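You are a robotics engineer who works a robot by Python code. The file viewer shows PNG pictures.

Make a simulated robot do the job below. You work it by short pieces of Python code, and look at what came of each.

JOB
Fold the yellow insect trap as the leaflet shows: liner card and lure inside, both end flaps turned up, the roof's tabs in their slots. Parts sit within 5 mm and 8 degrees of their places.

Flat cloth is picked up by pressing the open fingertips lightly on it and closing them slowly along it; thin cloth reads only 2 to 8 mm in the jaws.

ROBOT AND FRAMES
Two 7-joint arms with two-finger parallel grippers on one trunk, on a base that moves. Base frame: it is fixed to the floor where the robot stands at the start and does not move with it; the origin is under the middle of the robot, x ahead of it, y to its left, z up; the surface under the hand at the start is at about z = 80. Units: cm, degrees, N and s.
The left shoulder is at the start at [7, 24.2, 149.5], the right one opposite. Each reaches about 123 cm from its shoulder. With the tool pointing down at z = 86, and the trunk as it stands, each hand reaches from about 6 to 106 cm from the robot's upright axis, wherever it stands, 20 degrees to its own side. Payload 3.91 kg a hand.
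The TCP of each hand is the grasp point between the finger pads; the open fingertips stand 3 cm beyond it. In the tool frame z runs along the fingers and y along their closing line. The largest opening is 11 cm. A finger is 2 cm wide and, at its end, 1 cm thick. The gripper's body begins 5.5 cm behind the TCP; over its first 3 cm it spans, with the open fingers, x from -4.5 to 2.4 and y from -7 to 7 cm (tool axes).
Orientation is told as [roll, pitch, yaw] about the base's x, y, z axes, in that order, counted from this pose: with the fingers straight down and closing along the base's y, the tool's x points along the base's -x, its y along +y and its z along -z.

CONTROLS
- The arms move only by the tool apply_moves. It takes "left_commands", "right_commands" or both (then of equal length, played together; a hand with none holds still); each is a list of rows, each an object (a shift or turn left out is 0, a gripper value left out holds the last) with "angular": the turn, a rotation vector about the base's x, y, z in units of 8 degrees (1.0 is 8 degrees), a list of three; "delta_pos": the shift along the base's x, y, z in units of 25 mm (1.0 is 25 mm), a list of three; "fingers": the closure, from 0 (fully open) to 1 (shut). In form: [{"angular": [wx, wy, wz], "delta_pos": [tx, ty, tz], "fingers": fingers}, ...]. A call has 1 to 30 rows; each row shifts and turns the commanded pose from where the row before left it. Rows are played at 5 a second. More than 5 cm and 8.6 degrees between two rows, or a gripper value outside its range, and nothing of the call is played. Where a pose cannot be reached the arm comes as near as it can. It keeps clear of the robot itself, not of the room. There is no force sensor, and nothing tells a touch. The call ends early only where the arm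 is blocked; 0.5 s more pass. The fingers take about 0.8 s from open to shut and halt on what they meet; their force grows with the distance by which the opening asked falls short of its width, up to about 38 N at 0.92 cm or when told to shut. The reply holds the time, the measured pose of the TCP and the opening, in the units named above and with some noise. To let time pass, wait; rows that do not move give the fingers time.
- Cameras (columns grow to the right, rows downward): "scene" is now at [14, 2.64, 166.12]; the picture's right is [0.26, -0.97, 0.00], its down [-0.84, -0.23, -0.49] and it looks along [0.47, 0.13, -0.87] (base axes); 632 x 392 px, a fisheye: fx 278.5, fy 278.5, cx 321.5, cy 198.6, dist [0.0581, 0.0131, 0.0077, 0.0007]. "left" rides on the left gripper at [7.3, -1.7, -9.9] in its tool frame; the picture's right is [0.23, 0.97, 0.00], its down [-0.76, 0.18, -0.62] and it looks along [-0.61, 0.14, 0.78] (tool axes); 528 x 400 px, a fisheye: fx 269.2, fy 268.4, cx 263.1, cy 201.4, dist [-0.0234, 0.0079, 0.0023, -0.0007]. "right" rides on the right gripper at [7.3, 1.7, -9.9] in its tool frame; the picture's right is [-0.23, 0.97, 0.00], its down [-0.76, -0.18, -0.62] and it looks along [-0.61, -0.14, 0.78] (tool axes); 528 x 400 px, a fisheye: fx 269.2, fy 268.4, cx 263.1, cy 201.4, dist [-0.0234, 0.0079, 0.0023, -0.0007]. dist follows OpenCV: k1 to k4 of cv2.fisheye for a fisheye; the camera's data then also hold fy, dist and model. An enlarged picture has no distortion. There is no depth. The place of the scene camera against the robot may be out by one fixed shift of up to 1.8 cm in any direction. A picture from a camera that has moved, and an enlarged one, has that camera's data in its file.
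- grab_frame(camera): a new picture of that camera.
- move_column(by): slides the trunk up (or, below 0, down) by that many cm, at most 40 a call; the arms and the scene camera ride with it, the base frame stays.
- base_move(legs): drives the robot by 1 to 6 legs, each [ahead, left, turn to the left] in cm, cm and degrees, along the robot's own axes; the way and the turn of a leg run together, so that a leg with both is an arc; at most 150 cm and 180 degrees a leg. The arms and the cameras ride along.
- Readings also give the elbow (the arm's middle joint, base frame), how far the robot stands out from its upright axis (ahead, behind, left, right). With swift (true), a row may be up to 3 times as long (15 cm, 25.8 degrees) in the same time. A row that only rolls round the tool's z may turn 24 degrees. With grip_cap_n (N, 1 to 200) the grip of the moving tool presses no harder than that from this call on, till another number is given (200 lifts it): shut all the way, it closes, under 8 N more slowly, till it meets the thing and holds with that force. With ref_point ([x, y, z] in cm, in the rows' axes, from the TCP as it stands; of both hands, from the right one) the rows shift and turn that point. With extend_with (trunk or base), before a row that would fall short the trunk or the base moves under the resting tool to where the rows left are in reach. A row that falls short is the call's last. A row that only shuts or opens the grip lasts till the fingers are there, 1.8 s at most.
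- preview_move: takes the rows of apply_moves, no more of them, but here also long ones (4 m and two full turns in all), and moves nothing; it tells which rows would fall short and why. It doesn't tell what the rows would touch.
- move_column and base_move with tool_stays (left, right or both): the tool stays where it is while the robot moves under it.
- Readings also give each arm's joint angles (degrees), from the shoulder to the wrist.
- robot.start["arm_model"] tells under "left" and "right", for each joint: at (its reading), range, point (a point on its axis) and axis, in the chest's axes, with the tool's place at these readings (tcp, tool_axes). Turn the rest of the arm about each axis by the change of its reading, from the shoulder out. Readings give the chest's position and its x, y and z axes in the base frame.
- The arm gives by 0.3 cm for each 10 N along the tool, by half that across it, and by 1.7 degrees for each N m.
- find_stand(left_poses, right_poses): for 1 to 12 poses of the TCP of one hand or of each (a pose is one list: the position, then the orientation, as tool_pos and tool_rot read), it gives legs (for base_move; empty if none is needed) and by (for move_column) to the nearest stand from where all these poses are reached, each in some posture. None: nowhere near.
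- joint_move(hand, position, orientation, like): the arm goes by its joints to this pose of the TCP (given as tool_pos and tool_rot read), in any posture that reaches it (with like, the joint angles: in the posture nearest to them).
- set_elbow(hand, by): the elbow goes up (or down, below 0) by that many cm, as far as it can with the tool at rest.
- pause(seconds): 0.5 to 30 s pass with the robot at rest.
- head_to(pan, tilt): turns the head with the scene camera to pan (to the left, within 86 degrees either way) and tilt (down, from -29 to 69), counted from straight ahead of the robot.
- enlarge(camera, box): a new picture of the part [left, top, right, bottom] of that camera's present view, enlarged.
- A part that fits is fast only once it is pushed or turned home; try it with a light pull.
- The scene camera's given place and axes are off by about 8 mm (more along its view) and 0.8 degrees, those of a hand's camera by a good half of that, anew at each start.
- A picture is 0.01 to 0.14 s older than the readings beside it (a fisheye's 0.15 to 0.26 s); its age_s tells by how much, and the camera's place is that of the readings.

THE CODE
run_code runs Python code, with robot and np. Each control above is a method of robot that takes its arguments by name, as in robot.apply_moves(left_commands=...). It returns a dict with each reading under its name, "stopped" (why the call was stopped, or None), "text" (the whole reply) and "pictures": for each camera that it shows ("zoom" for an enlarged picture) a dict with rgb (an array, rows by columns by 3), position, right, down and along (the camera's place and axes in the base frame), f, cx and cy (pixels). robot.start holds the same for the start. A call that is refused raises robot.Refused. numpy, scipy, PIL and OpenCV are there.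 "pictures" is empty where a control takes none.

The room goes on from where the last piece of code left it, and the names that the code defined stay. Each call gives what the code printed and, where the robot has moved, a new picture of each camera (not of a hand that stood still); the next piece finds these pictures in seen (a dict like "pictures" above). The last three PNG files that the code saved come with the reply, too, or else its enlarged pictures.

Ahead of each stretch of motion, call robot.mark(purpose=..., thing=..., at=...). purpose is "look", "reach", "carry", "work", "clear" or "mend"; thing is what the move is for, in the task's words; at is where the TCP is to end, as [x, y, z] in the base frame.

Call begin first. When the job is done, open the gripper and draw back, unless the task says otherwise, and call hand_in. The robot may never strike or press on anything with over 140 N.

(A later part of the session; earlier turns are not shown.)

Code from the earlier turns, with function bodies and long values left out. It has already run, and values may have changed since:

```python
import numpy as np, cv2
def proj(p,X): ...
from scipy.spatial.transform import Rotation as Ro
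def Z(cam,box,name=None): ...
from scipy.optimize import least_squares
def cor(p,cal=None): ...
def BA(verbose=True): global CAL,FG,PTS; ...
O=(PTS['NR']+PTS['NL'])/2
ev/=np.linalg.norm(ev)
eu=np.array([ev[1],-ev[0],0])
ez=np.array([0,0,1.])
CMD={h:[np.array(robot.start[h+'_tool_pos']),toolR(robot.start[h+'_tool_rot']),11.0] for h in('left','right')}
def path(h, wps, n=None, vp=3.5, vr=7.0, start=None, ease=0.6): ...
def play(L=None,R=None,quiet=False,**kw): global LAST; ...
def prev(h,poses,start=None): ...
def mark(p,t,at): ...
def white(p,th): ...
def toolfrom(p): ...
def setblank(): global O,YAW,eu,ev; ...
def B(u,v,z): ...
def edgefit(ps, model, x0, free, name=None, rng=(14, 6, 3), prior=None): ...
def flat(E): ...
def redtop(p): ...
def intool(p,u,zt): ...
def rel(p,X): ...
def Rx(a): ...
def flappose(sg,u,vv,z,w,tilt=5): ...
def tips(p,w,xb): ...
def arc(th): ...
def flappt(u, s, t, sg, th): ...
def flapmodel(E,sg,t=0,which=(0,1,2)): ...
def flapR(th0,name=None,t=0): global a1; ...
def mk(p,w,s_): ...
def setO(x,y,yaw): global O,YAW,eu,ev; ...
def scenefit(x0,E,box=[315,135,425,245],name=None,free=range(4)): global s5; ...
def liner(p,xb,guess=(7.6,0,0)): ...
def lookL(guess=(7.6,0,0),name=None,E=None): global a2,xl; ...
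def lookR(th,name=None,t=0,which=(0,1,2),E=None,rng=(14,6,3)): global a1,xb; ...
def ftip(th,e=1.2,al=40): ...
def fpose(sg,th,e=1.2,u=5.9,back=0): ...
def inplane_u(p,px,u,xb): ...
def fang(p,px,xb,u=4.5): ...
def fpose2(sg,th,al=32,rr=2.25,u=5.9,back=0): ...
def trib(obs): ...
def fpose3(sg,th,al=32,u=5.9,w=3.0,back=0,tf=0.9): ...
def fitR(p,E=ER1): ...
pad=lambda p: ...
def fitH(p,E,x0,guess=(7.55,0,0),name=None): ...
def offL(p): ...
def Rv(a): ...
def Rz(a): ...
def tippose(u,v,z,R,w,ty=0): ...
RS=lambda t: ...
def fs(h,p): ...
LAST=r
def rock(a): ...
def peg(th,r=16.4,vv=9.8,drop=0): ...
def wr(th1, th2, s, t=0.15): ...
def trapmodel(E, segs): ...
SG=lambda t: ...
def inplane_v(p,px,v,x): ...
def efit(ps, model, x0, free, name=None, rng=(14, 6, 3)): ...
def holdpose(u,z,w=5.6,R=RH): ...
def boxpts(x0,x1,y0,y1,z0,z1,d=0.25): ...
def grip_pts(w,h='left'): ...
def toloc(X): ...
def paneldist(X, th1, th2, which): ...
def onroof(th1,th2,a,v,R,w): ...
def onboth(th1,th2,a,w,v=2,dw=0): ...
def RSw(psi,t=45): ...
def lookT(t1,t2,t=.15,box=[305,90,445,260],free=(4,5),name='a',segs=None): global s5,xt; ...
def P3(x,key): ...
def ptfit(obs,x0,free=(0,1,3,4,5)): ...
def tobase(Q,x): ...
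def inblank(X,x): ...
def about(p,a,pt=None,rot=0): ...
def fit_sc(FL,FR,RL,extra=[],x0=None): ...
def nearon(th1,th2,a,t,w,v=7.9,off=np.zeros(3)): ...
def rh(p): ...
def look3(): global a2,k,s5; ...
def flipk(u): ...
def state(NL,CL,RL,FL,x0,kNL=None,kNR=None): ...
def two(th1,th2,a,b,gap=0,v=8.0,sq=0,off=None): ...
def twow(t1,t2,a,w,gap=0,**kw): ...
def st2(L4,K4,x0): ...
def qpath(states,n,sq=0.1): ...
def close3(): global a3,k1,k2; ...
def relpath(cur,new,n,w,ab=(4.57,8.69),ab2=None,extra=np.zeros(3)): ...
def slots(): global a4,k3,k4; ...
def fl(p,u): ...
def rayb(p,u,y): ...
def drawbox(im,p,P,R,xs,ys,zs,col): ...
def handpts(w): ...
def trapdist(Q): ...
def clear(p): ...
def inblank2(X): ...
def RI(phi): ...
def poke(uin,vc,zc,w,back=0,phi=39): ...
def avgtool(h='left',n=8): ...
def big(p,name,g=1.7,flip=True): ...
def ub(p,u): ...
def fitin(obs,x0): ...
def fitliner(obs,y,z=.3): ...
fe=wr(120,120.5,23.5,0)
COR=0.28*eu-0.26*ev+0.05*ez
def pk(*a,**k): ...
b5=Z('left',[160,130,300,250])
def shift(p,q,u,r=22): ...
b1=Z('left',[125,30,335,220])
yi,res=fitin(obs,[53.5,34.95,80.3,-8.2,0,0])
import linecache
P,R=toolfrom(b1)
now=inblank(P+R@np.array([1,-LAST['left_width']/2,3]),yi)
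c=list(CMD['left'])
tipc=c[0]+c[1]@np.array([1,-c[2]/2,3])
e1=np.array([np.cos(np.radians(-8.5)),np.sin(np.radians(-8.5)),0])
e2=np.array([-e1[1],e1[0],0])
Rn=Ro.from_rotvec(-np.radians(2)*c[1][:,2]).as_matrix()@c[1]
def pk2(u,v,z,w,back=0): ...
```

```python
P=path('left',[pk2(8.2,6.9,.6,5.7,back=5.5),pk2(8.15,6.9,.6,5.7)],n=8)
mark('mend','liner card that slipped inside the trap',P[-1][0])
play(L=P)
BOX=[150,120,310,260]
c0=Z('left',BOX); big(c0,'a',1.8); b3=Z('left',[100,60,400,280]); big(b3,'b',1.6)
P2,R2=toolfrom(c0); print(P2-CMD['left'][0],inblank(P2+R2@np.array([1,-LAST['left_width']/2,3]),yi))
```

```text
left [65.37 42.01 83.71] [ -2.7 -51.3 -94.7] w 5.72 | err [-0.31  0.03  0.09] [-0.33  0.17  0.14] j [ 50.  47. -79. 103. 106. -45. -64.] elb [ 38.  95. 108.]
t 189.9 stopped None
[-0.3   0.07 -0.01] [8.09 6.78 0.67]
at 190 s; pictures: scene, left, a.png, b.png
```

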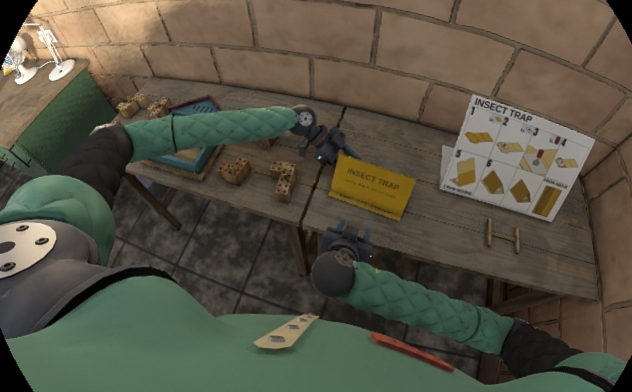

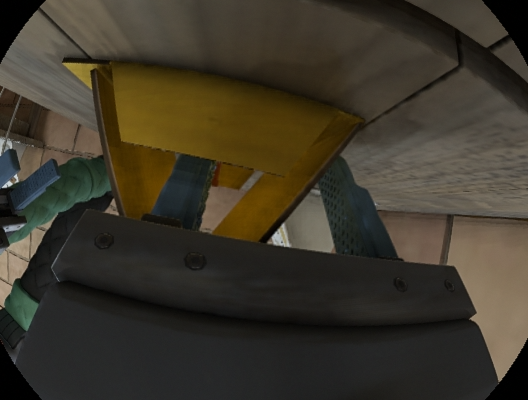

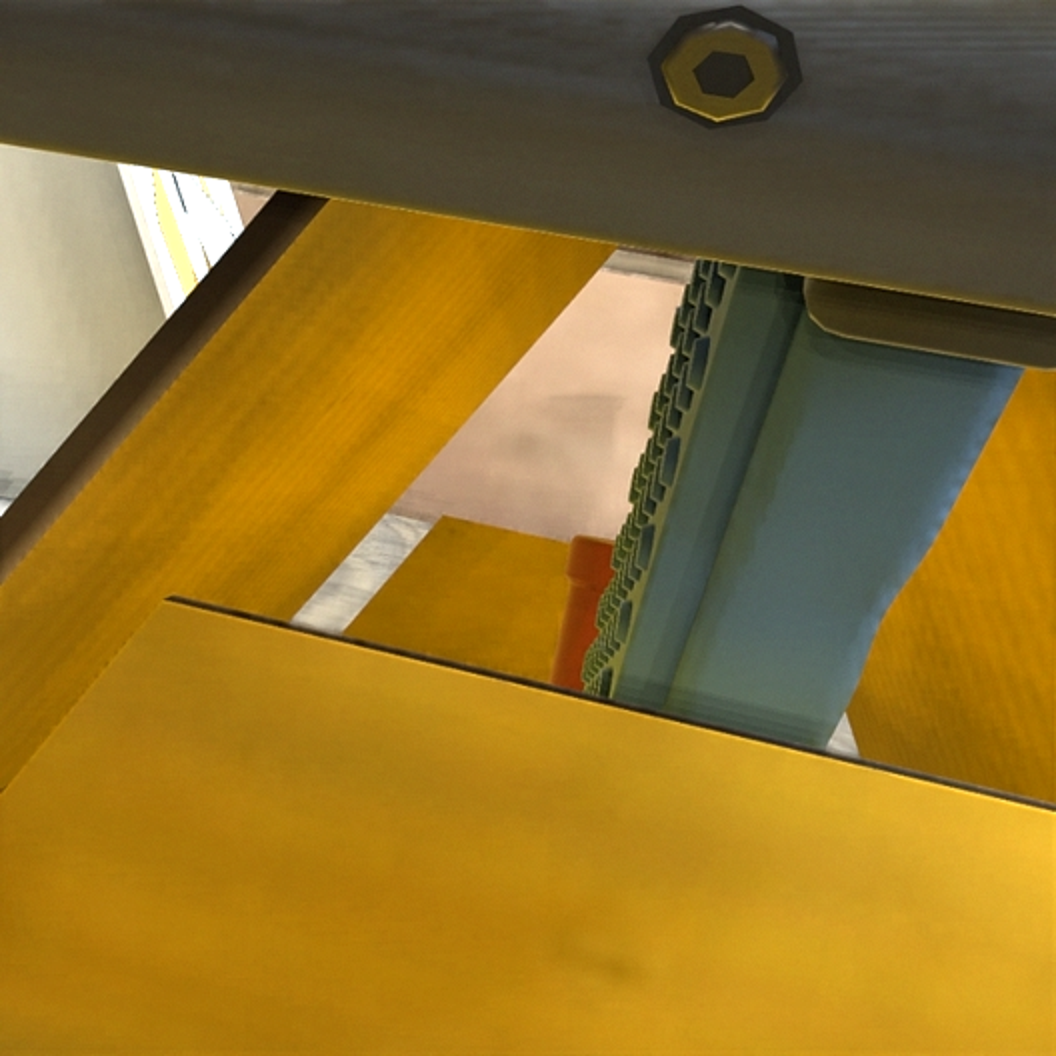

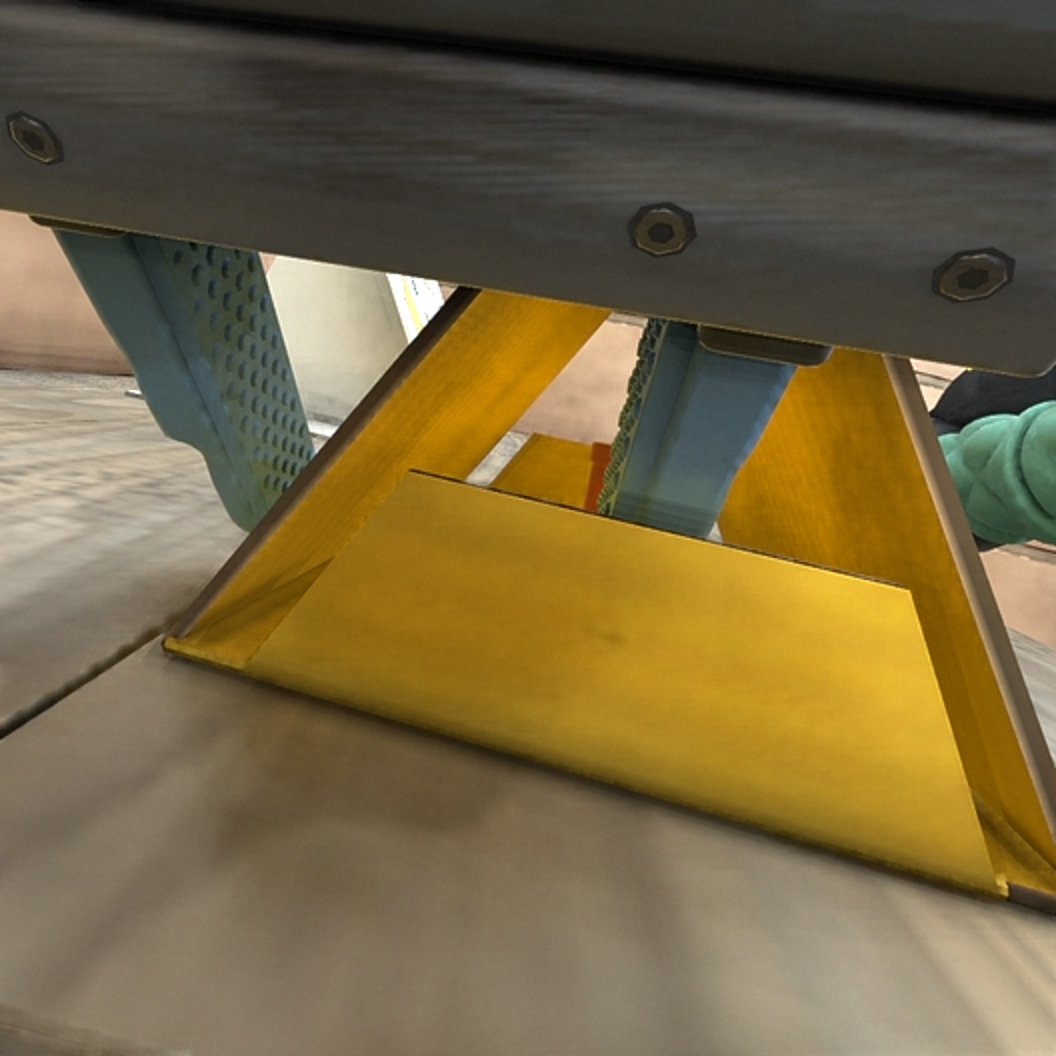

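```python
def fit3(obs,yaw=-8.5):
    def f(v):
        y=np.r_[v,yaw,120,120.5]; return np.concatenate([proj(cor(p),tobase(Q,y))[0]-ub(p,u) for p,Q,u in obs])
    o=least_squares(f,[53.3,35,80.3]); return np.r_[o.x,yaw,120,120.5],o.fun.round(1)
# flap corners from the far view (known floor corners) 
yf,res=fit3([(b1,(0,11,0),(1042,932)),(b1,(0,11,-.3),(1040,950)),(b1,(13.6,11,-.15),(102,684)),(b1,(fe[0],11,fe[1]),(896,873))]); print(yf,res)
FC=[]
for u in[(321,531),(749,636),(180,708),(836,885)]:
    o,d=rayb(b1,ub(b1,u),yf); FC.append(o+d*(11.15-o[1])/d[1]); print(FC[-1])
P,R=toolfrom(b1); print('tip far view',inblank(P+R@np.array([1,-5.3/2,3]),yf))
yh,res=fit3([(b3,FC[0],(409,471)),(b3,FC[1],(910,590)),(b3,(13.6,11,-.15),(165,645)),(b3,FC[3],(1006,890))]); print(yh,res)
P,R=toolfrom(b3)
for s in(-1,1): print('tip',inblank(P+R@np.array([1,s*5.72/2,3]),yh))
```

```text
[ 53.25  35.16  80.33  -8.5  120.   120.5 ] [-0.3  0.3  0.9 -1.3 -0.4  1.5 -0.3 -0.4]
[10.68 11.15  3.02]
[ 4.48 11.15  3.03]
[12.29 11.15 -0.14]
[ 2.74 11.15 -0.06]
tip far view [ 8.81 13.04  5.92]
[ 53.26  34.93  80.13  -8.5  120.   120.5 ] [ 0.9 -0.4  1.5 -0.1 -1.   1.3 -1.4 -0.7]
tip [8.04 7.03 0.91]
tip [13.75  7.2   0.73]
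at 190 s; pictures: none, as the robot has not moved
```

```python
def gray(p): return cv2.cvtColor(p['rgb'],cv2.COLOR_RGB2GRAY).astype(np.float32)
def track(p,q,u,r=14,S=45):
    x,y=int(round(u[0])),int(round(u[1])); G=gray(q); x0,y0=max(0,x-r-S),max(0,y-r-S)
    m=cv2.matchTemplate(G[y0:y+r+S+1,x0:x+r+S+1],gray(p)[y-r:y+r+1,x-r:x+r+1],cv2.TM_CCOEFF_NORMED); j,i=np.unravel_index(m.argmax(),m.shape)
    sub=lambda a,b,c: .5*(a-c)/(a-2*b+c)
    d=np.array([x0+i+r-x+sub(*m[j,i-1:i+2]),y0+j+r-y+sub(*m[j-1:j+2,i])]); return np.array(u)+d
U0=[(409,471),(910,590),(165,645),(1006,890)]; Q0=[FC[0],FC[1],(13.6,11,-.15),FC[3]]
def where(name='b'):
    p=Z('left',[100,60,400,280]); big(p,name,1.6)
    us=[track(b3,p,ub(b3,u)) for u in U0]
    y,res=fit3([(p,Q,((527-u[0])*2+.5,(527-u[1])*2+.5)) for Q,u in zip(Q0,us)]); P,R=toolfrom(p); w=LAST['left_width']
    print('tips',[inblank(P+R@np.array([1,s*w/2,3]),y) for s in(-1,1)],'res',abs(res).max(),'rot err',np.degrees(Ro.from_matrix(R@CMD['left'][1].T).as_rotvec())); return p,y
c=list(CMD['left'])
mark('mend','liner card that slipped inside the trap',c[0]-1.0*ez-0.25*e2)
play(L=[[c[0]-t*(0.8*ez+0.25*e2),c[1],c[2]] for t in(.4,.75,1)])
p1,y1=where(); c1=Z('left',BOX); big(c1,'a',1.8)
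```

```text
left [65.46 41.76 83.08] [ -3.2 -51.6 -94.4] w 5.72 | err [-0.18  0.02  0.26] [-0.6   0.51  0.05] j [ 50.  47. -79. 102. 106. -45. -64.] elb [ 38.  95. 108.]
t 190.9 stopped None
Traceback (most recent call last):
  File "code150", line 16, in <module>
    p1,y1=where(); c1=Z('left',BOX); big(c1,'a',1.8)
          ~~~~~^^
  File "code150", line 10, in where
    us=[track(b3,p,ub(b3,u)) for u in U0]
        ~~~~~^^^^^^^^^^^^^^^
  File "code150", line 6, in track
    d=np.array([x0+i+r-x+sub(*m[j,i-1:i+2]),y0+j+r-y+sub(*m[j-1:j+2,i])]); return np.array(u)+d
                         ~~~^^^^^^^^^^^^^^^
TypeError: track.<locals>.<lambda>() missing 3 required positional arguments: 'a', 'b', and 'c'
at 191 s; pictures: scene, left, b.png
```

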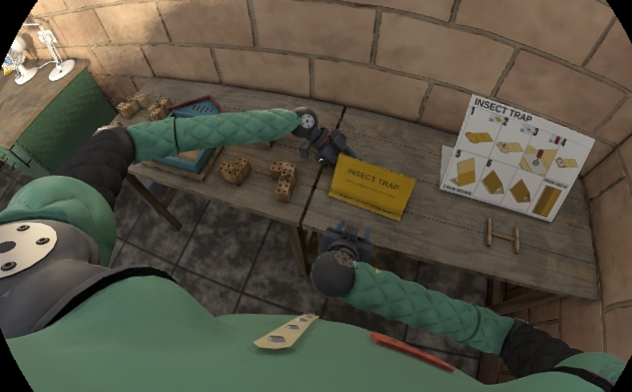

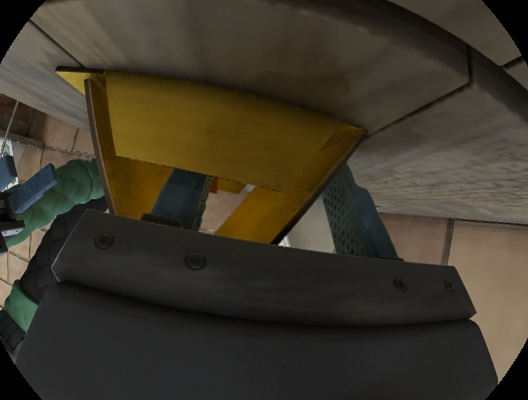

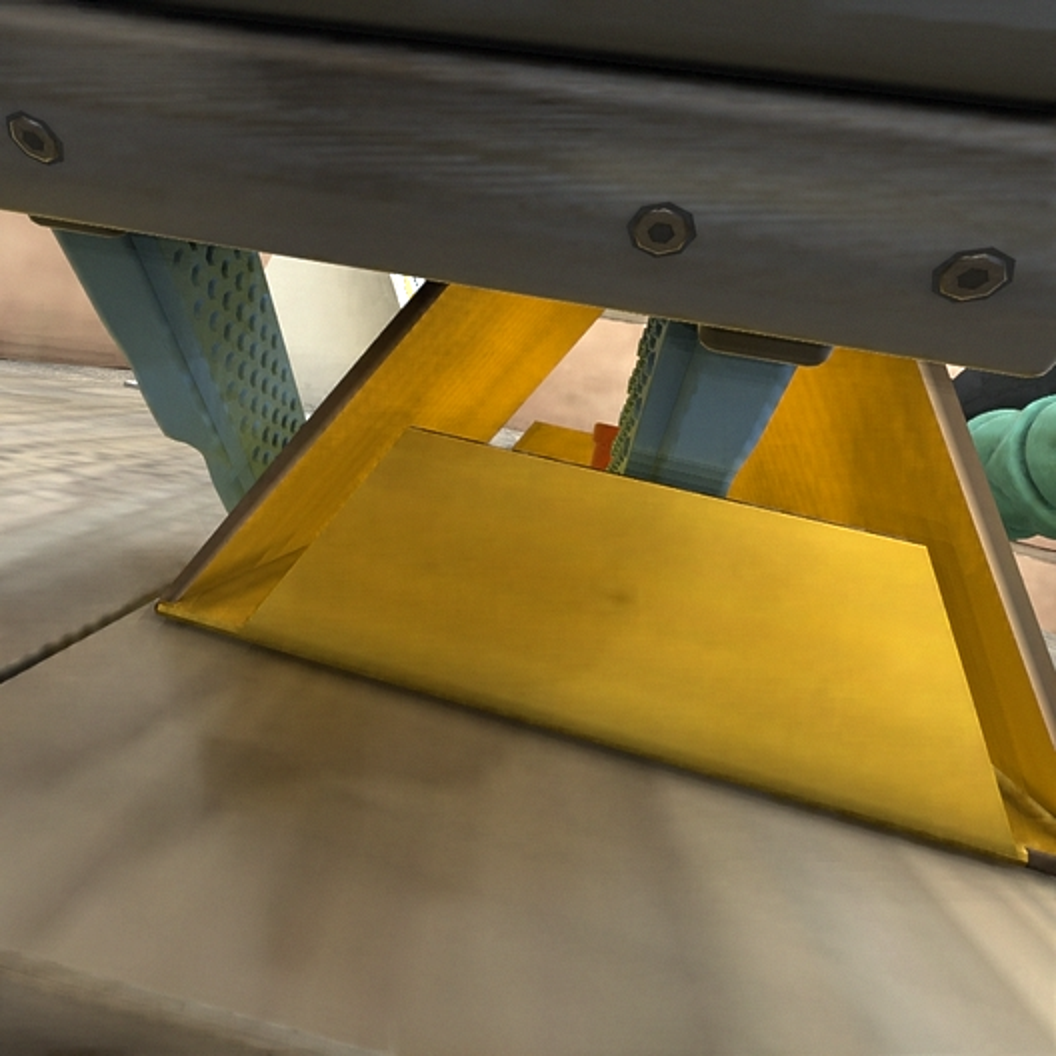

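```python
def where2(p,us):
    y,res=fit3([(p,Q,u) for Q,u in zip(Q0,us)]); P,R=toolfrom(p); w=LAST['left_width']
    print('tips',[inblank(P+R@np.array([1,s*w/2,3]),y) for s in(-1,1)],'res',abs(res).max(),'rot err',np.degrees(Ro.from_matrix(R@CMD['left'][1].T).as_rotvec())); return y
def lureu(p,u,y):
    o,d=rayb(p,ub(p,u),y); return o+d*(0-o[1])/d[1]
p1=Z('left',[100,60,400,280]); y1=where2(p1,[(411,427),(927,547),(158,606),(1027,860)])
c1=Z('left',BOX); big(c1,'a',1.8)
print('lure cap edge at hover',lureu(c0,(568,570),yh))
```

```text
tips [array([7.98, 6.73, 0.36]), array([13.7 ,  6.88,  0.16])] res 1.8 rot err [-0.57  0.46 -0.05]
lure cap edge at hover [8.33 0.   3.1 ]
at 191 s; pictures: a.png
```

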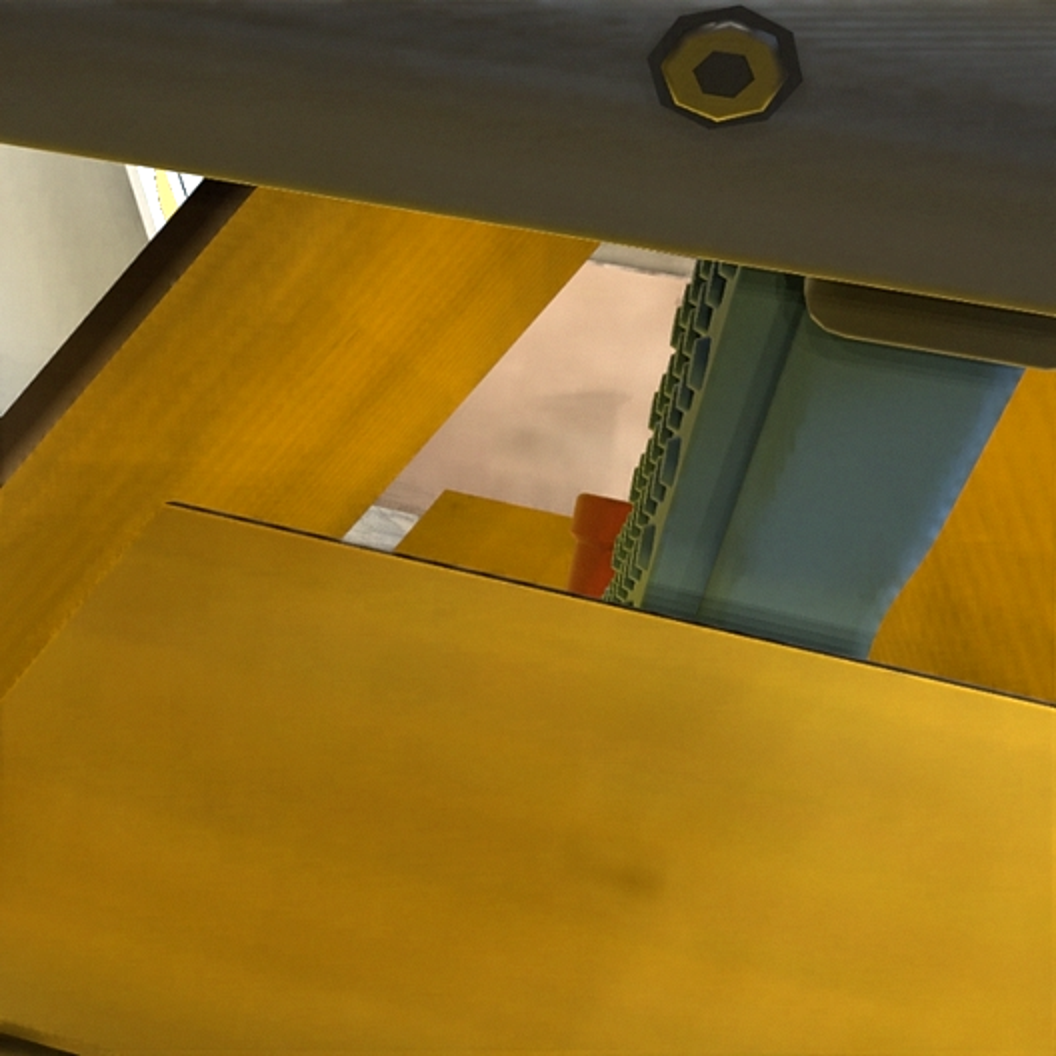

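```python
print('lure before',lureu(c1,(573,528),y1))
c=list(CMD['left'])
P=[[c[0]+t*0.25*e1-0.08*ez,c[1],w] for t,w in((0,5.7),(.5,5.35),(1,5.35),(1,5.35))]
mark('mend','liner card that slipped inside the trap',P[-1][0])
play(L=P)
p2=Z('left',[100,60,400,280]); big(p2,'b',1.6); c2=Z('left',BOX); big(c2,'a',1.8)
```

```text
lure before [8.31 0.   3.11]
left [65.53 41.69 83.12] [ -3.4 -51.3 -94.2] w 5.31 | err [-0.36 -0.01  0.38] [-0.29  0.61  0.1 ] j [ 50.  46. -79. 102. 106. -45. -64.] elb [ 38.  95. 108.]
t 191.8 stopped None
at 192 s; pictures: scene, left, b.png, a.png
```

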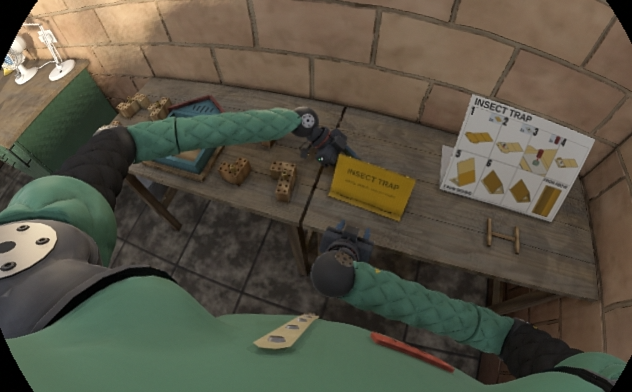

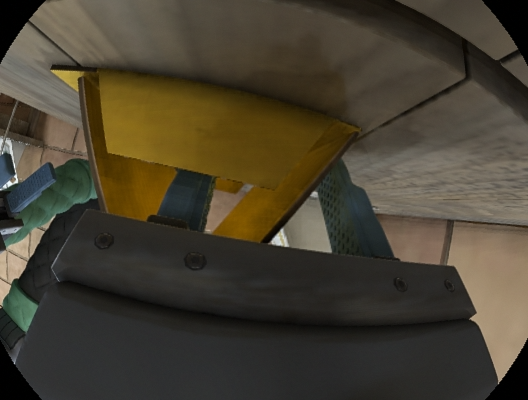

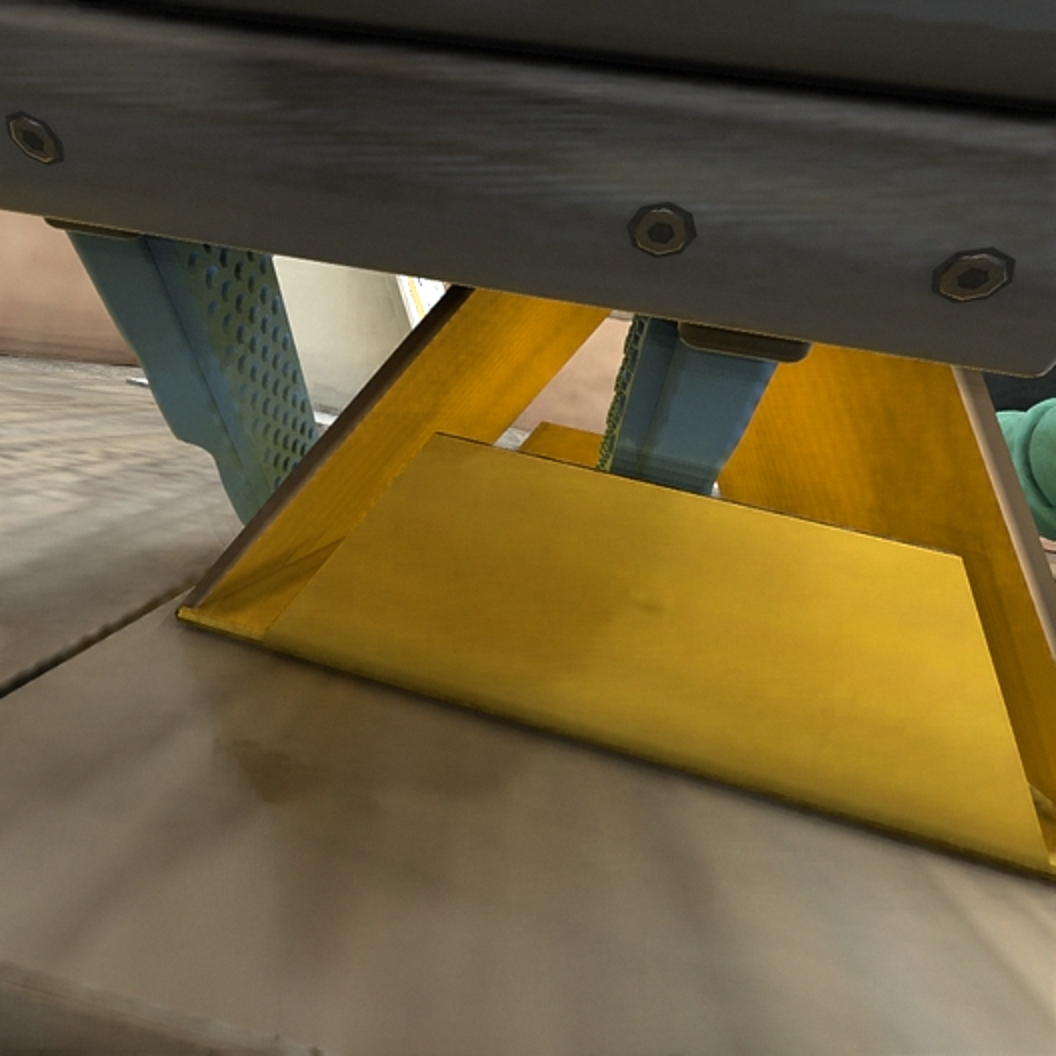

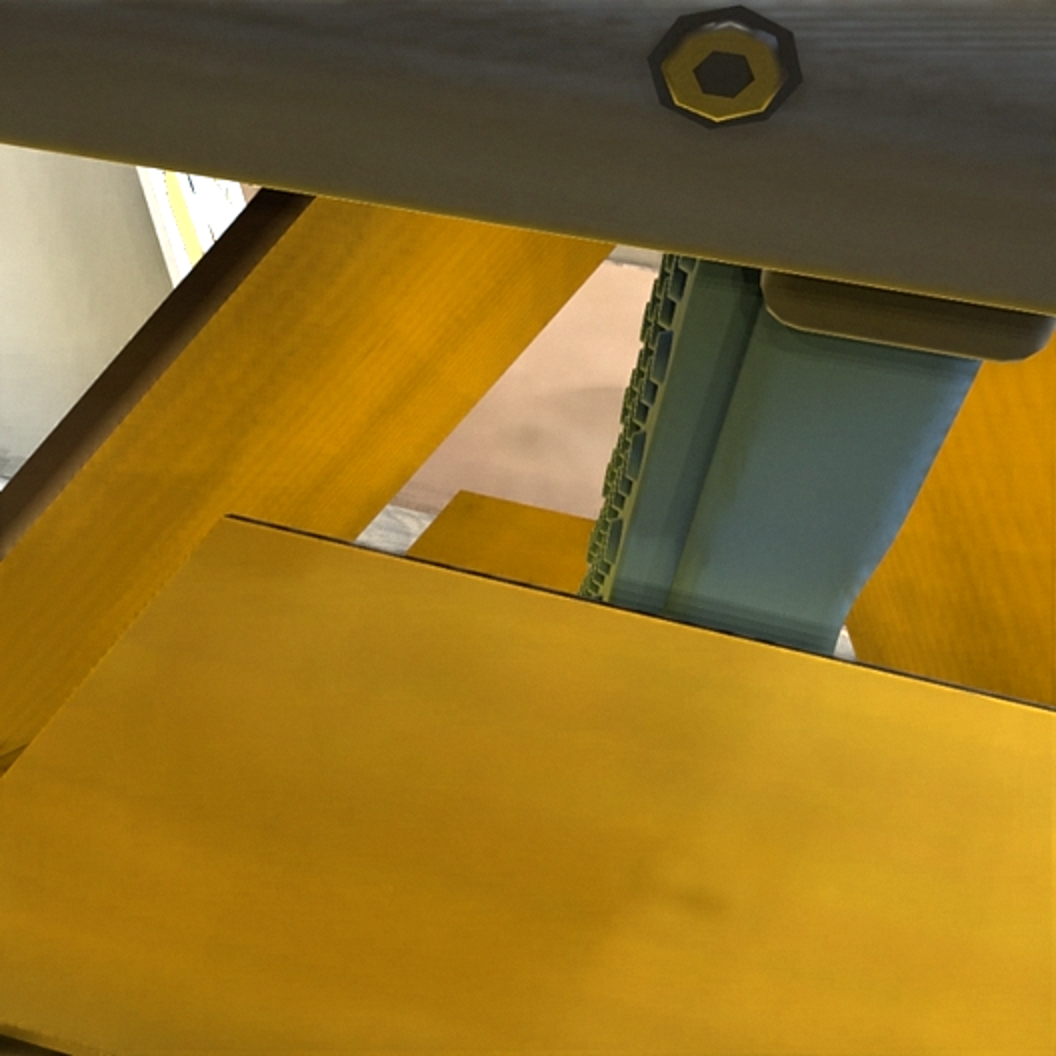

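```python
c=list(CMD['left']); ax=c[1][:,2]
P=[[c[0]+0.35*ez,c[1],c[2]],[c[0]+0.65*ez-0.2*ax,c[1],c[2]]]
P+=path('left',[[c[0]+0.75*ez-2.5*ax,c[1],c[2]],[c[0]+0.75*ez-8.5*ax-0.5*e1,c[1],6.6]],n=7,start=P[-1],ease=.4)
mark('clear','insect trap',P[-1][0])
play(L=P)
b1=Z('left',[125,30,335,220]); big(b1,'a',1.5)
b2=Z('left',[175,75,285,165]); big(b2,'b',1.9)
```

```text
left [66.15 48.43 88.79] [ -2.4 -51.3 -94.8] w 6.62 | err [-0.19  0.12 -0.04] [-0.35 -0.01  0.28] j [ 51.  53. -76. 106. 110. -49. -66.] elb [ 35.  99. 112.]
t 194.6 stopped None
at 195 s; pictures: scene, left, a.png, b.png
```

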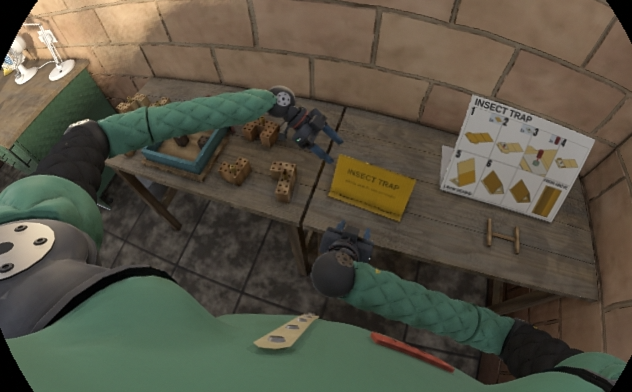

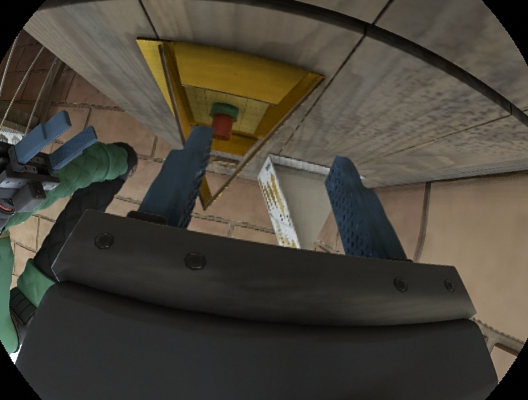

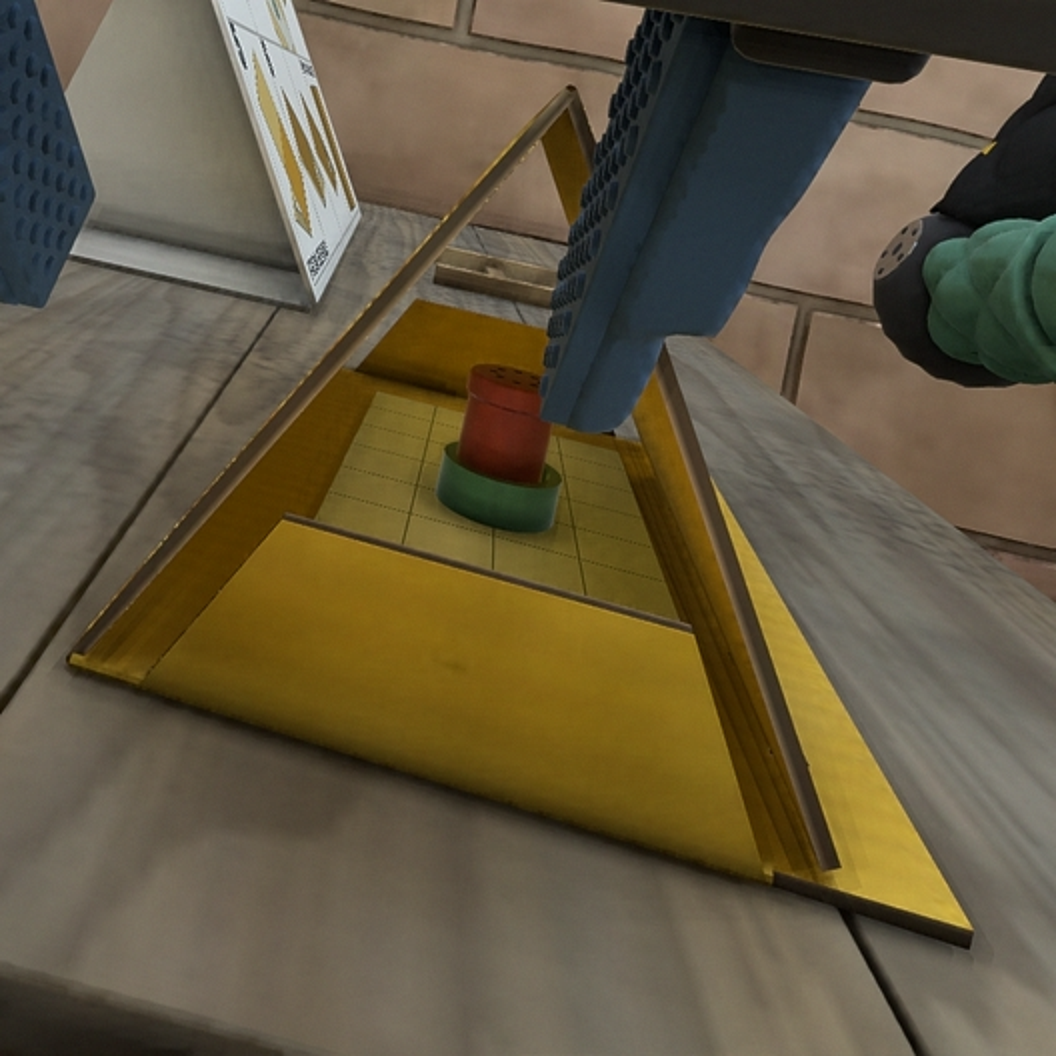

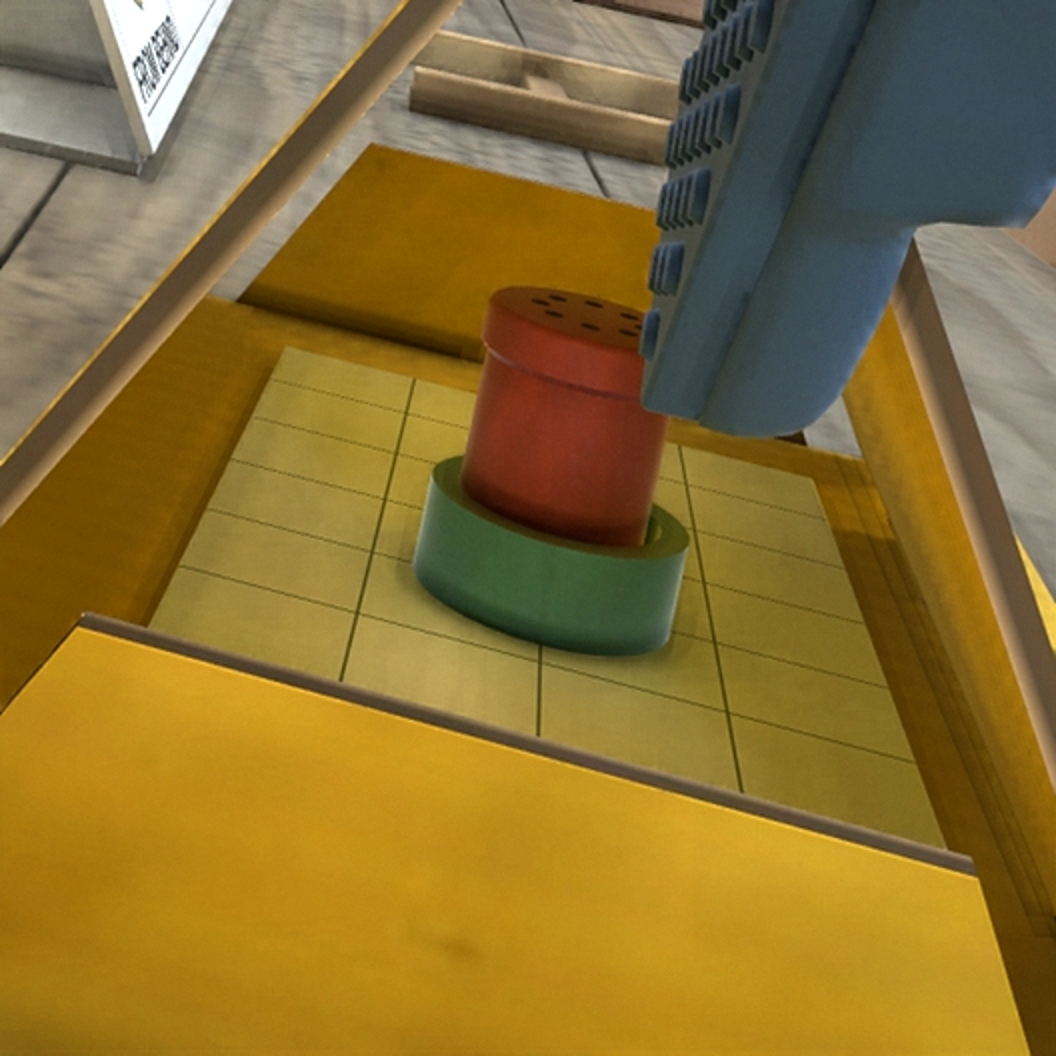

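```python
obs=[(b1,(0,11,0),(973,931)),(b1,(0,11,-.3),(970,949)),(b1,(13.6,11,-.15),(73,659)),(b1,(fe[0],11,fe[1]),(831,869)),(b2,(13.34,-11,0),(207,296)),(b1,(7.6,11,10.4),(572,86)),(b2,(1.98,-11,0),(866,459))]
yi,res=fitin(obs,[53.5,34.95,80.3,-8.2,0,0]); print(yi,res)
lo=[(b2,(4,-8),(284,347)),(b2,(-4,-8),(812,477)),(b2,(2,-8),(414,379)),(b2,(2,2),(358,613)),(b2,(-2,2),(730,711)),(b2,(0,2),(540,661)),(b2,(4,2),(179,567)),(b2,(-4,2),(911,759))]
for z in(.2,.25,.3): print(z,fitliner(lo,yi,z))
def onplane(p,u,y,ax,val):
    o,d=rayb(p,ub(p,u),y); return o+d*(val-o[ax])/d[ax]
for nm,p,u,ax,val in[('L flap top far',b2,(78,626),1,11.15),('L flap top near',b2,(979,877),1,11.15),('R flap top far',b2,(371,143),1,-10.85),('R flap foot far',b2,(238,303),1,-10.85),('R flap foot near',b2,(806,445),1,-10.85),
    ('ring left',b2,(416,555),1,0.1),('ring right',b2,(672,625),1,0.1),('lure left',b2,(464,480),1,0.1),('lure right',b2,(648,520),1,0.1),('cap left',b2,(486,320),1,0.1)]:
    print(nm,onplane(p,u,yi,ax,val))
```

```text
[ 53.18  34.9   80.18  -8.79 120.   120.5    0.22   0.66] [-0.1  1.4  0.6 -0.1  0.4  0.1  0.1  0.9  6.9  1.5 -0.9 -2.4 -6.8 -1.4  0.2  0.5]
0.2 (array([ 7.14, -0.2 ,  1.48]), array([-1.2, -2. ,  1.2, -0.1,  0.1, -1.3, -0.3, -0.7,  3. ,  1.1,  0.5, -0. , -1.7, -1. , -1.2,  0.6]))
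0.25 (array([ 7.14, -0.07,  1.47]), array([-0.8, -1.3,  0.6,  0.2,  0.3, -0.8,  0.2, -0.5,  2.5,  1.1,  0.5,  0.1, -0.8, -0.6, -2.2,  0.5]))
0.3 (array([7.15, 0.06, 1.45]), array([-0.4, -0.7, -0.1,  0.6,  0.4, -0.2,  0.6, -0.3,  2. ,  1.1,  0.5,  0.2,  0.1, -0.3, -3.3,  0.3]))
L flap top far [10.65 11.15  3.03]
L flap top near [ 4.41 11.15  3.01]
R flap top far [ 10.9  -10.85   3.17]
R flap foot far [ 12.55 -10.85   0.05]
R flap foot near [  3.16 -10.85   0.02]
ring left [8.64 0.1  0.41]
ring right [5.64 0.1  0.37]
lure left [8.27 0.1  1.4 ]
lure right [6.13 0.1  1.48]
cap left [8.38 0.1  3.28]
at 195 s; pictures: none, as the robot has not moved
```

```python
print('start O',(PTS['NR']+PTS['NL'])/2 if 'NR' in PTS else None)
setO(53.2,34.95,-8.6)
COR=0.25*eu-0.1*ev
def strad(unear,vc,zc=5.3,w=11,phi=57):
    R=RI(phi); return [B(unear,vc,O[2]+zc)-R@np.array([1,-w/2,3])+COR,R,w]
c=CMD['left']
wps=[strad(2.6,14.3,5.7,10.5,phi=50),strad(2.6,10,5.4,11),strad(3.0,1.2,5.3,11)]
P=path('left',wps,vp=2.6,vr=6)
for p in P:
    cl=clear([p[0]-COR,p[1],p[2]]); print(inblank2(p[0]).round(1),round(p[2],1),{n:float(v[:3].min()) for n,v in cl.items()})
P2=path('left',[strad(4.55+4.2,1.2)],n=9,start=P[-1],ease=.3)
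print(max(np.linalg.norm(a[0]-b[0]) for a,b in zip(P2,P2[1:])))
r=prev('left',P+P2)
```

```text
start O [55.4  35.4  80.09]
[ 9.8 15.4  8.6] 7.7 {'near': 1.52, 'far': 3.83, 'body': 7.68, 'cam': 15.38}
[ 8.5 15.4  8.6] 9.4 {'near': 2.52, 'far': 3.44, 'body': 7.35, 'cam': 15.27}
[ 8.  14.7  8.6] 10.6 {'near': 2.89, 'far': 3.13, 'body': 6.47, 'cam': 14.35}
[ 8.3 11.1  8.5] 11.0 {'near': 1.83, 'far': 2.6, 'body': 4.07, 'cam': 10.65}
[8.5 8.1 8.4] 11.0 {'near': 1.69, 'far': 2.71, 'body': 2.4, 'cam': 7.78}
[8.6 5.4 8.4] 11.0 {'near': 1.56, 'far': 2.8, 'body': 1.42, 'cam': 5.32}
[8.7 3.3 8.4] 11.0 {'near': 1.47, 'far': 2.87, 'body': 1.41, 'cam': 3.58}
[8.8 1.9 8.4] 11.0 {'near': 1.42, 'far': 2.92, 'body': 1.41, 'cam': 2.76}
0.7335390946502082
every row is in reach
at 195 s; pictures: scene
```

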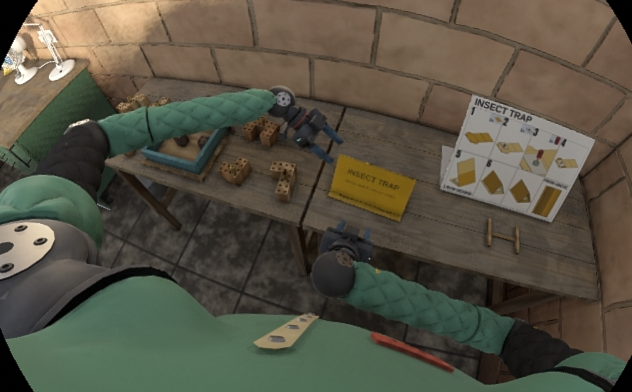

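```python
P=path('left',wps,n=11)
mark('mend','liner card that slipped (reach over the trap)',P[-1][0])
P2=path('left',[strad(4.55+5.5,1.2)],n=11,start=P[-1],ease=.3)
play(L=P+P2)
s5=Z('scene',[295,105,445,255],'b'); a4=Z('left',[120,0,400,260]); big(a4,'a',1.5,flip=False)
```

```text
left [68.92 34.38 88.72] [ -0.2 -33.2 -98.4] w 11.01 | err [-0.19 -0.08  0.06] [-0.17  0.2   0.09] j [ 61.  38. -84. 104.  86. -56. -40.] elb [ 47.  88. 112.]
t 199.3 stopped None
at 199 s; pictures: scene, left, b.png, a.png
```

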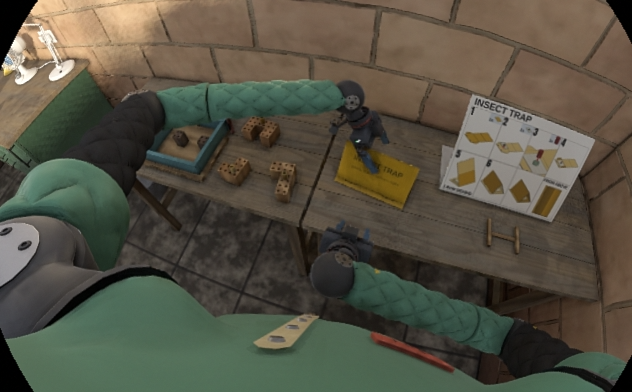

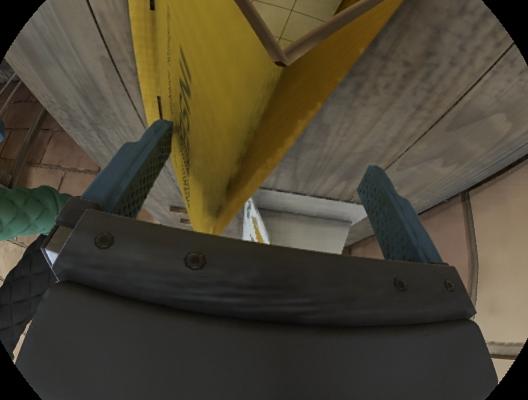

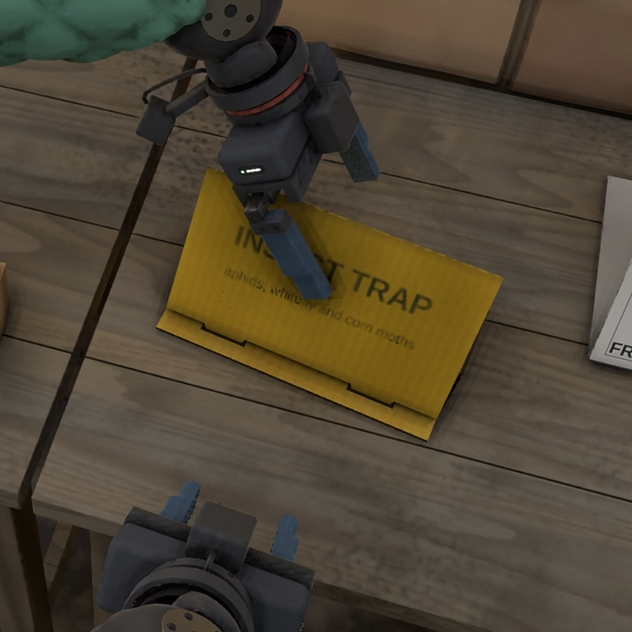

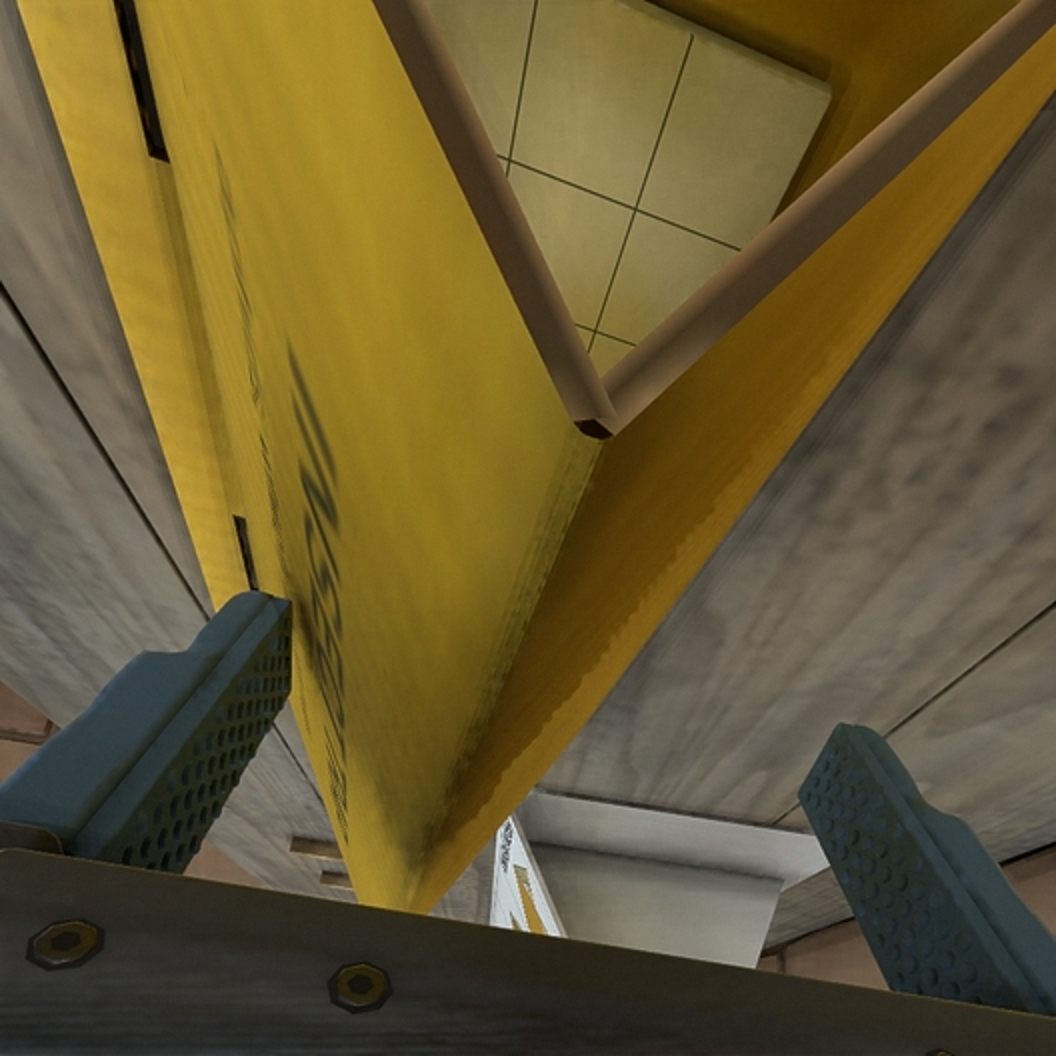

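```python
def un(u): return ((u[0]-.5)/2,(u[1]-.5)/2)
def fitq(obs,x0,free=(0,1,2,3)):
    x=np.array(x0,float); free=list(free)
    def f(v):
        y=x.copy(); y[free]=v; return np.concatenate([proj(cor(p),tobase(Q,y))[0]-u for p,Q,u in obs])
    o=least_squares(f,x[free]); x[free]=o.x; return x,o.fun.round(1)
ys,res=fitq([(s5,(0,11,0),(156,327)),(s5,(0,-11,0),(428,440)),(s5,(7.6,11,10.4),(208,168)),(s5,(7.6,-11,10.4),(502,279))],[58.5,34,80.3,-11,120,120.5],(0,1,3)); print('scene',ys,res)
yl,res=fitq([(a4,(1.33,4.1,0),un((150,157))),(a4,(1.33,-4.1,0),un((233,516))),(a4,(7.6,11,10.4),un((593,432)))],ys); print('left',yl,res)
for nm,u in[('(4,8)',(830,90)),('(2,6)',(635,209)),('(0,6)',(510,160)),('(2,4)',(596,332)),('(2,8)',(692,35))]:
    o,d=rayb(a4,un(u),yl); print(nm,o+d*(0.28-o[2])/d[2])
P,R=toolfrom(a4)
for s in(-1,1): print(inblank(P+R@np.array([1,s*5.5,3]),yl))
```

```text
scene [ 58.16  34.27  80.3  -11.75 120.   120.5 ] [ 0.3 -1.   0.  -0.7 -1.4  0.5  1.1  1. ]
left [ 58.46  34.54  80.38 -12.61 120.   120.5 ] [-0.1  1.9 -2.   0.4  0.3 -0.5]
(4,8) [10.68  8.28  0.28]
(2,6) [8.8  6.21 0.28]
(0,6) [6.84 6.17 0.28]
(2,4) [8.87 4.23 0.28]
(2,8) [8.76 8.19 0.28]
[4.66 0.94 5.23]
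[15.63  1.74  5.2 ]
at 199 s; pictures: none, as the robot has not moved
```

```python
setO(58.4,34.4,-12.1)
c=list(CMD['left'])
P=[[c[0]-d*eu,c[1],11] for d in(5.4,10.3,10.3)]
mark('mend','liner card that slipped (flick the trap to re-centre it)',P[-1][0])
play(L=P,swift=True)
s5=Z('scene',[295,105,445,255],'b'); a4=Z('left',[150,0,480,260]); big(a4,'a',1.5,flip=False)
```

```text
left [58.79 36.56 88.75] [  0.  -33.2 -98.4] w 11.01 | err [-0.24 -0.06  0.09] [-0.2   0.03  0.2 ] j [ 59.  44. -87. 117.  78. -54. -31.] elb [ 43.  93. 112.]
t 200.5 stopped None
at 201 s; pictures: scene, left, b.png, a.png
```

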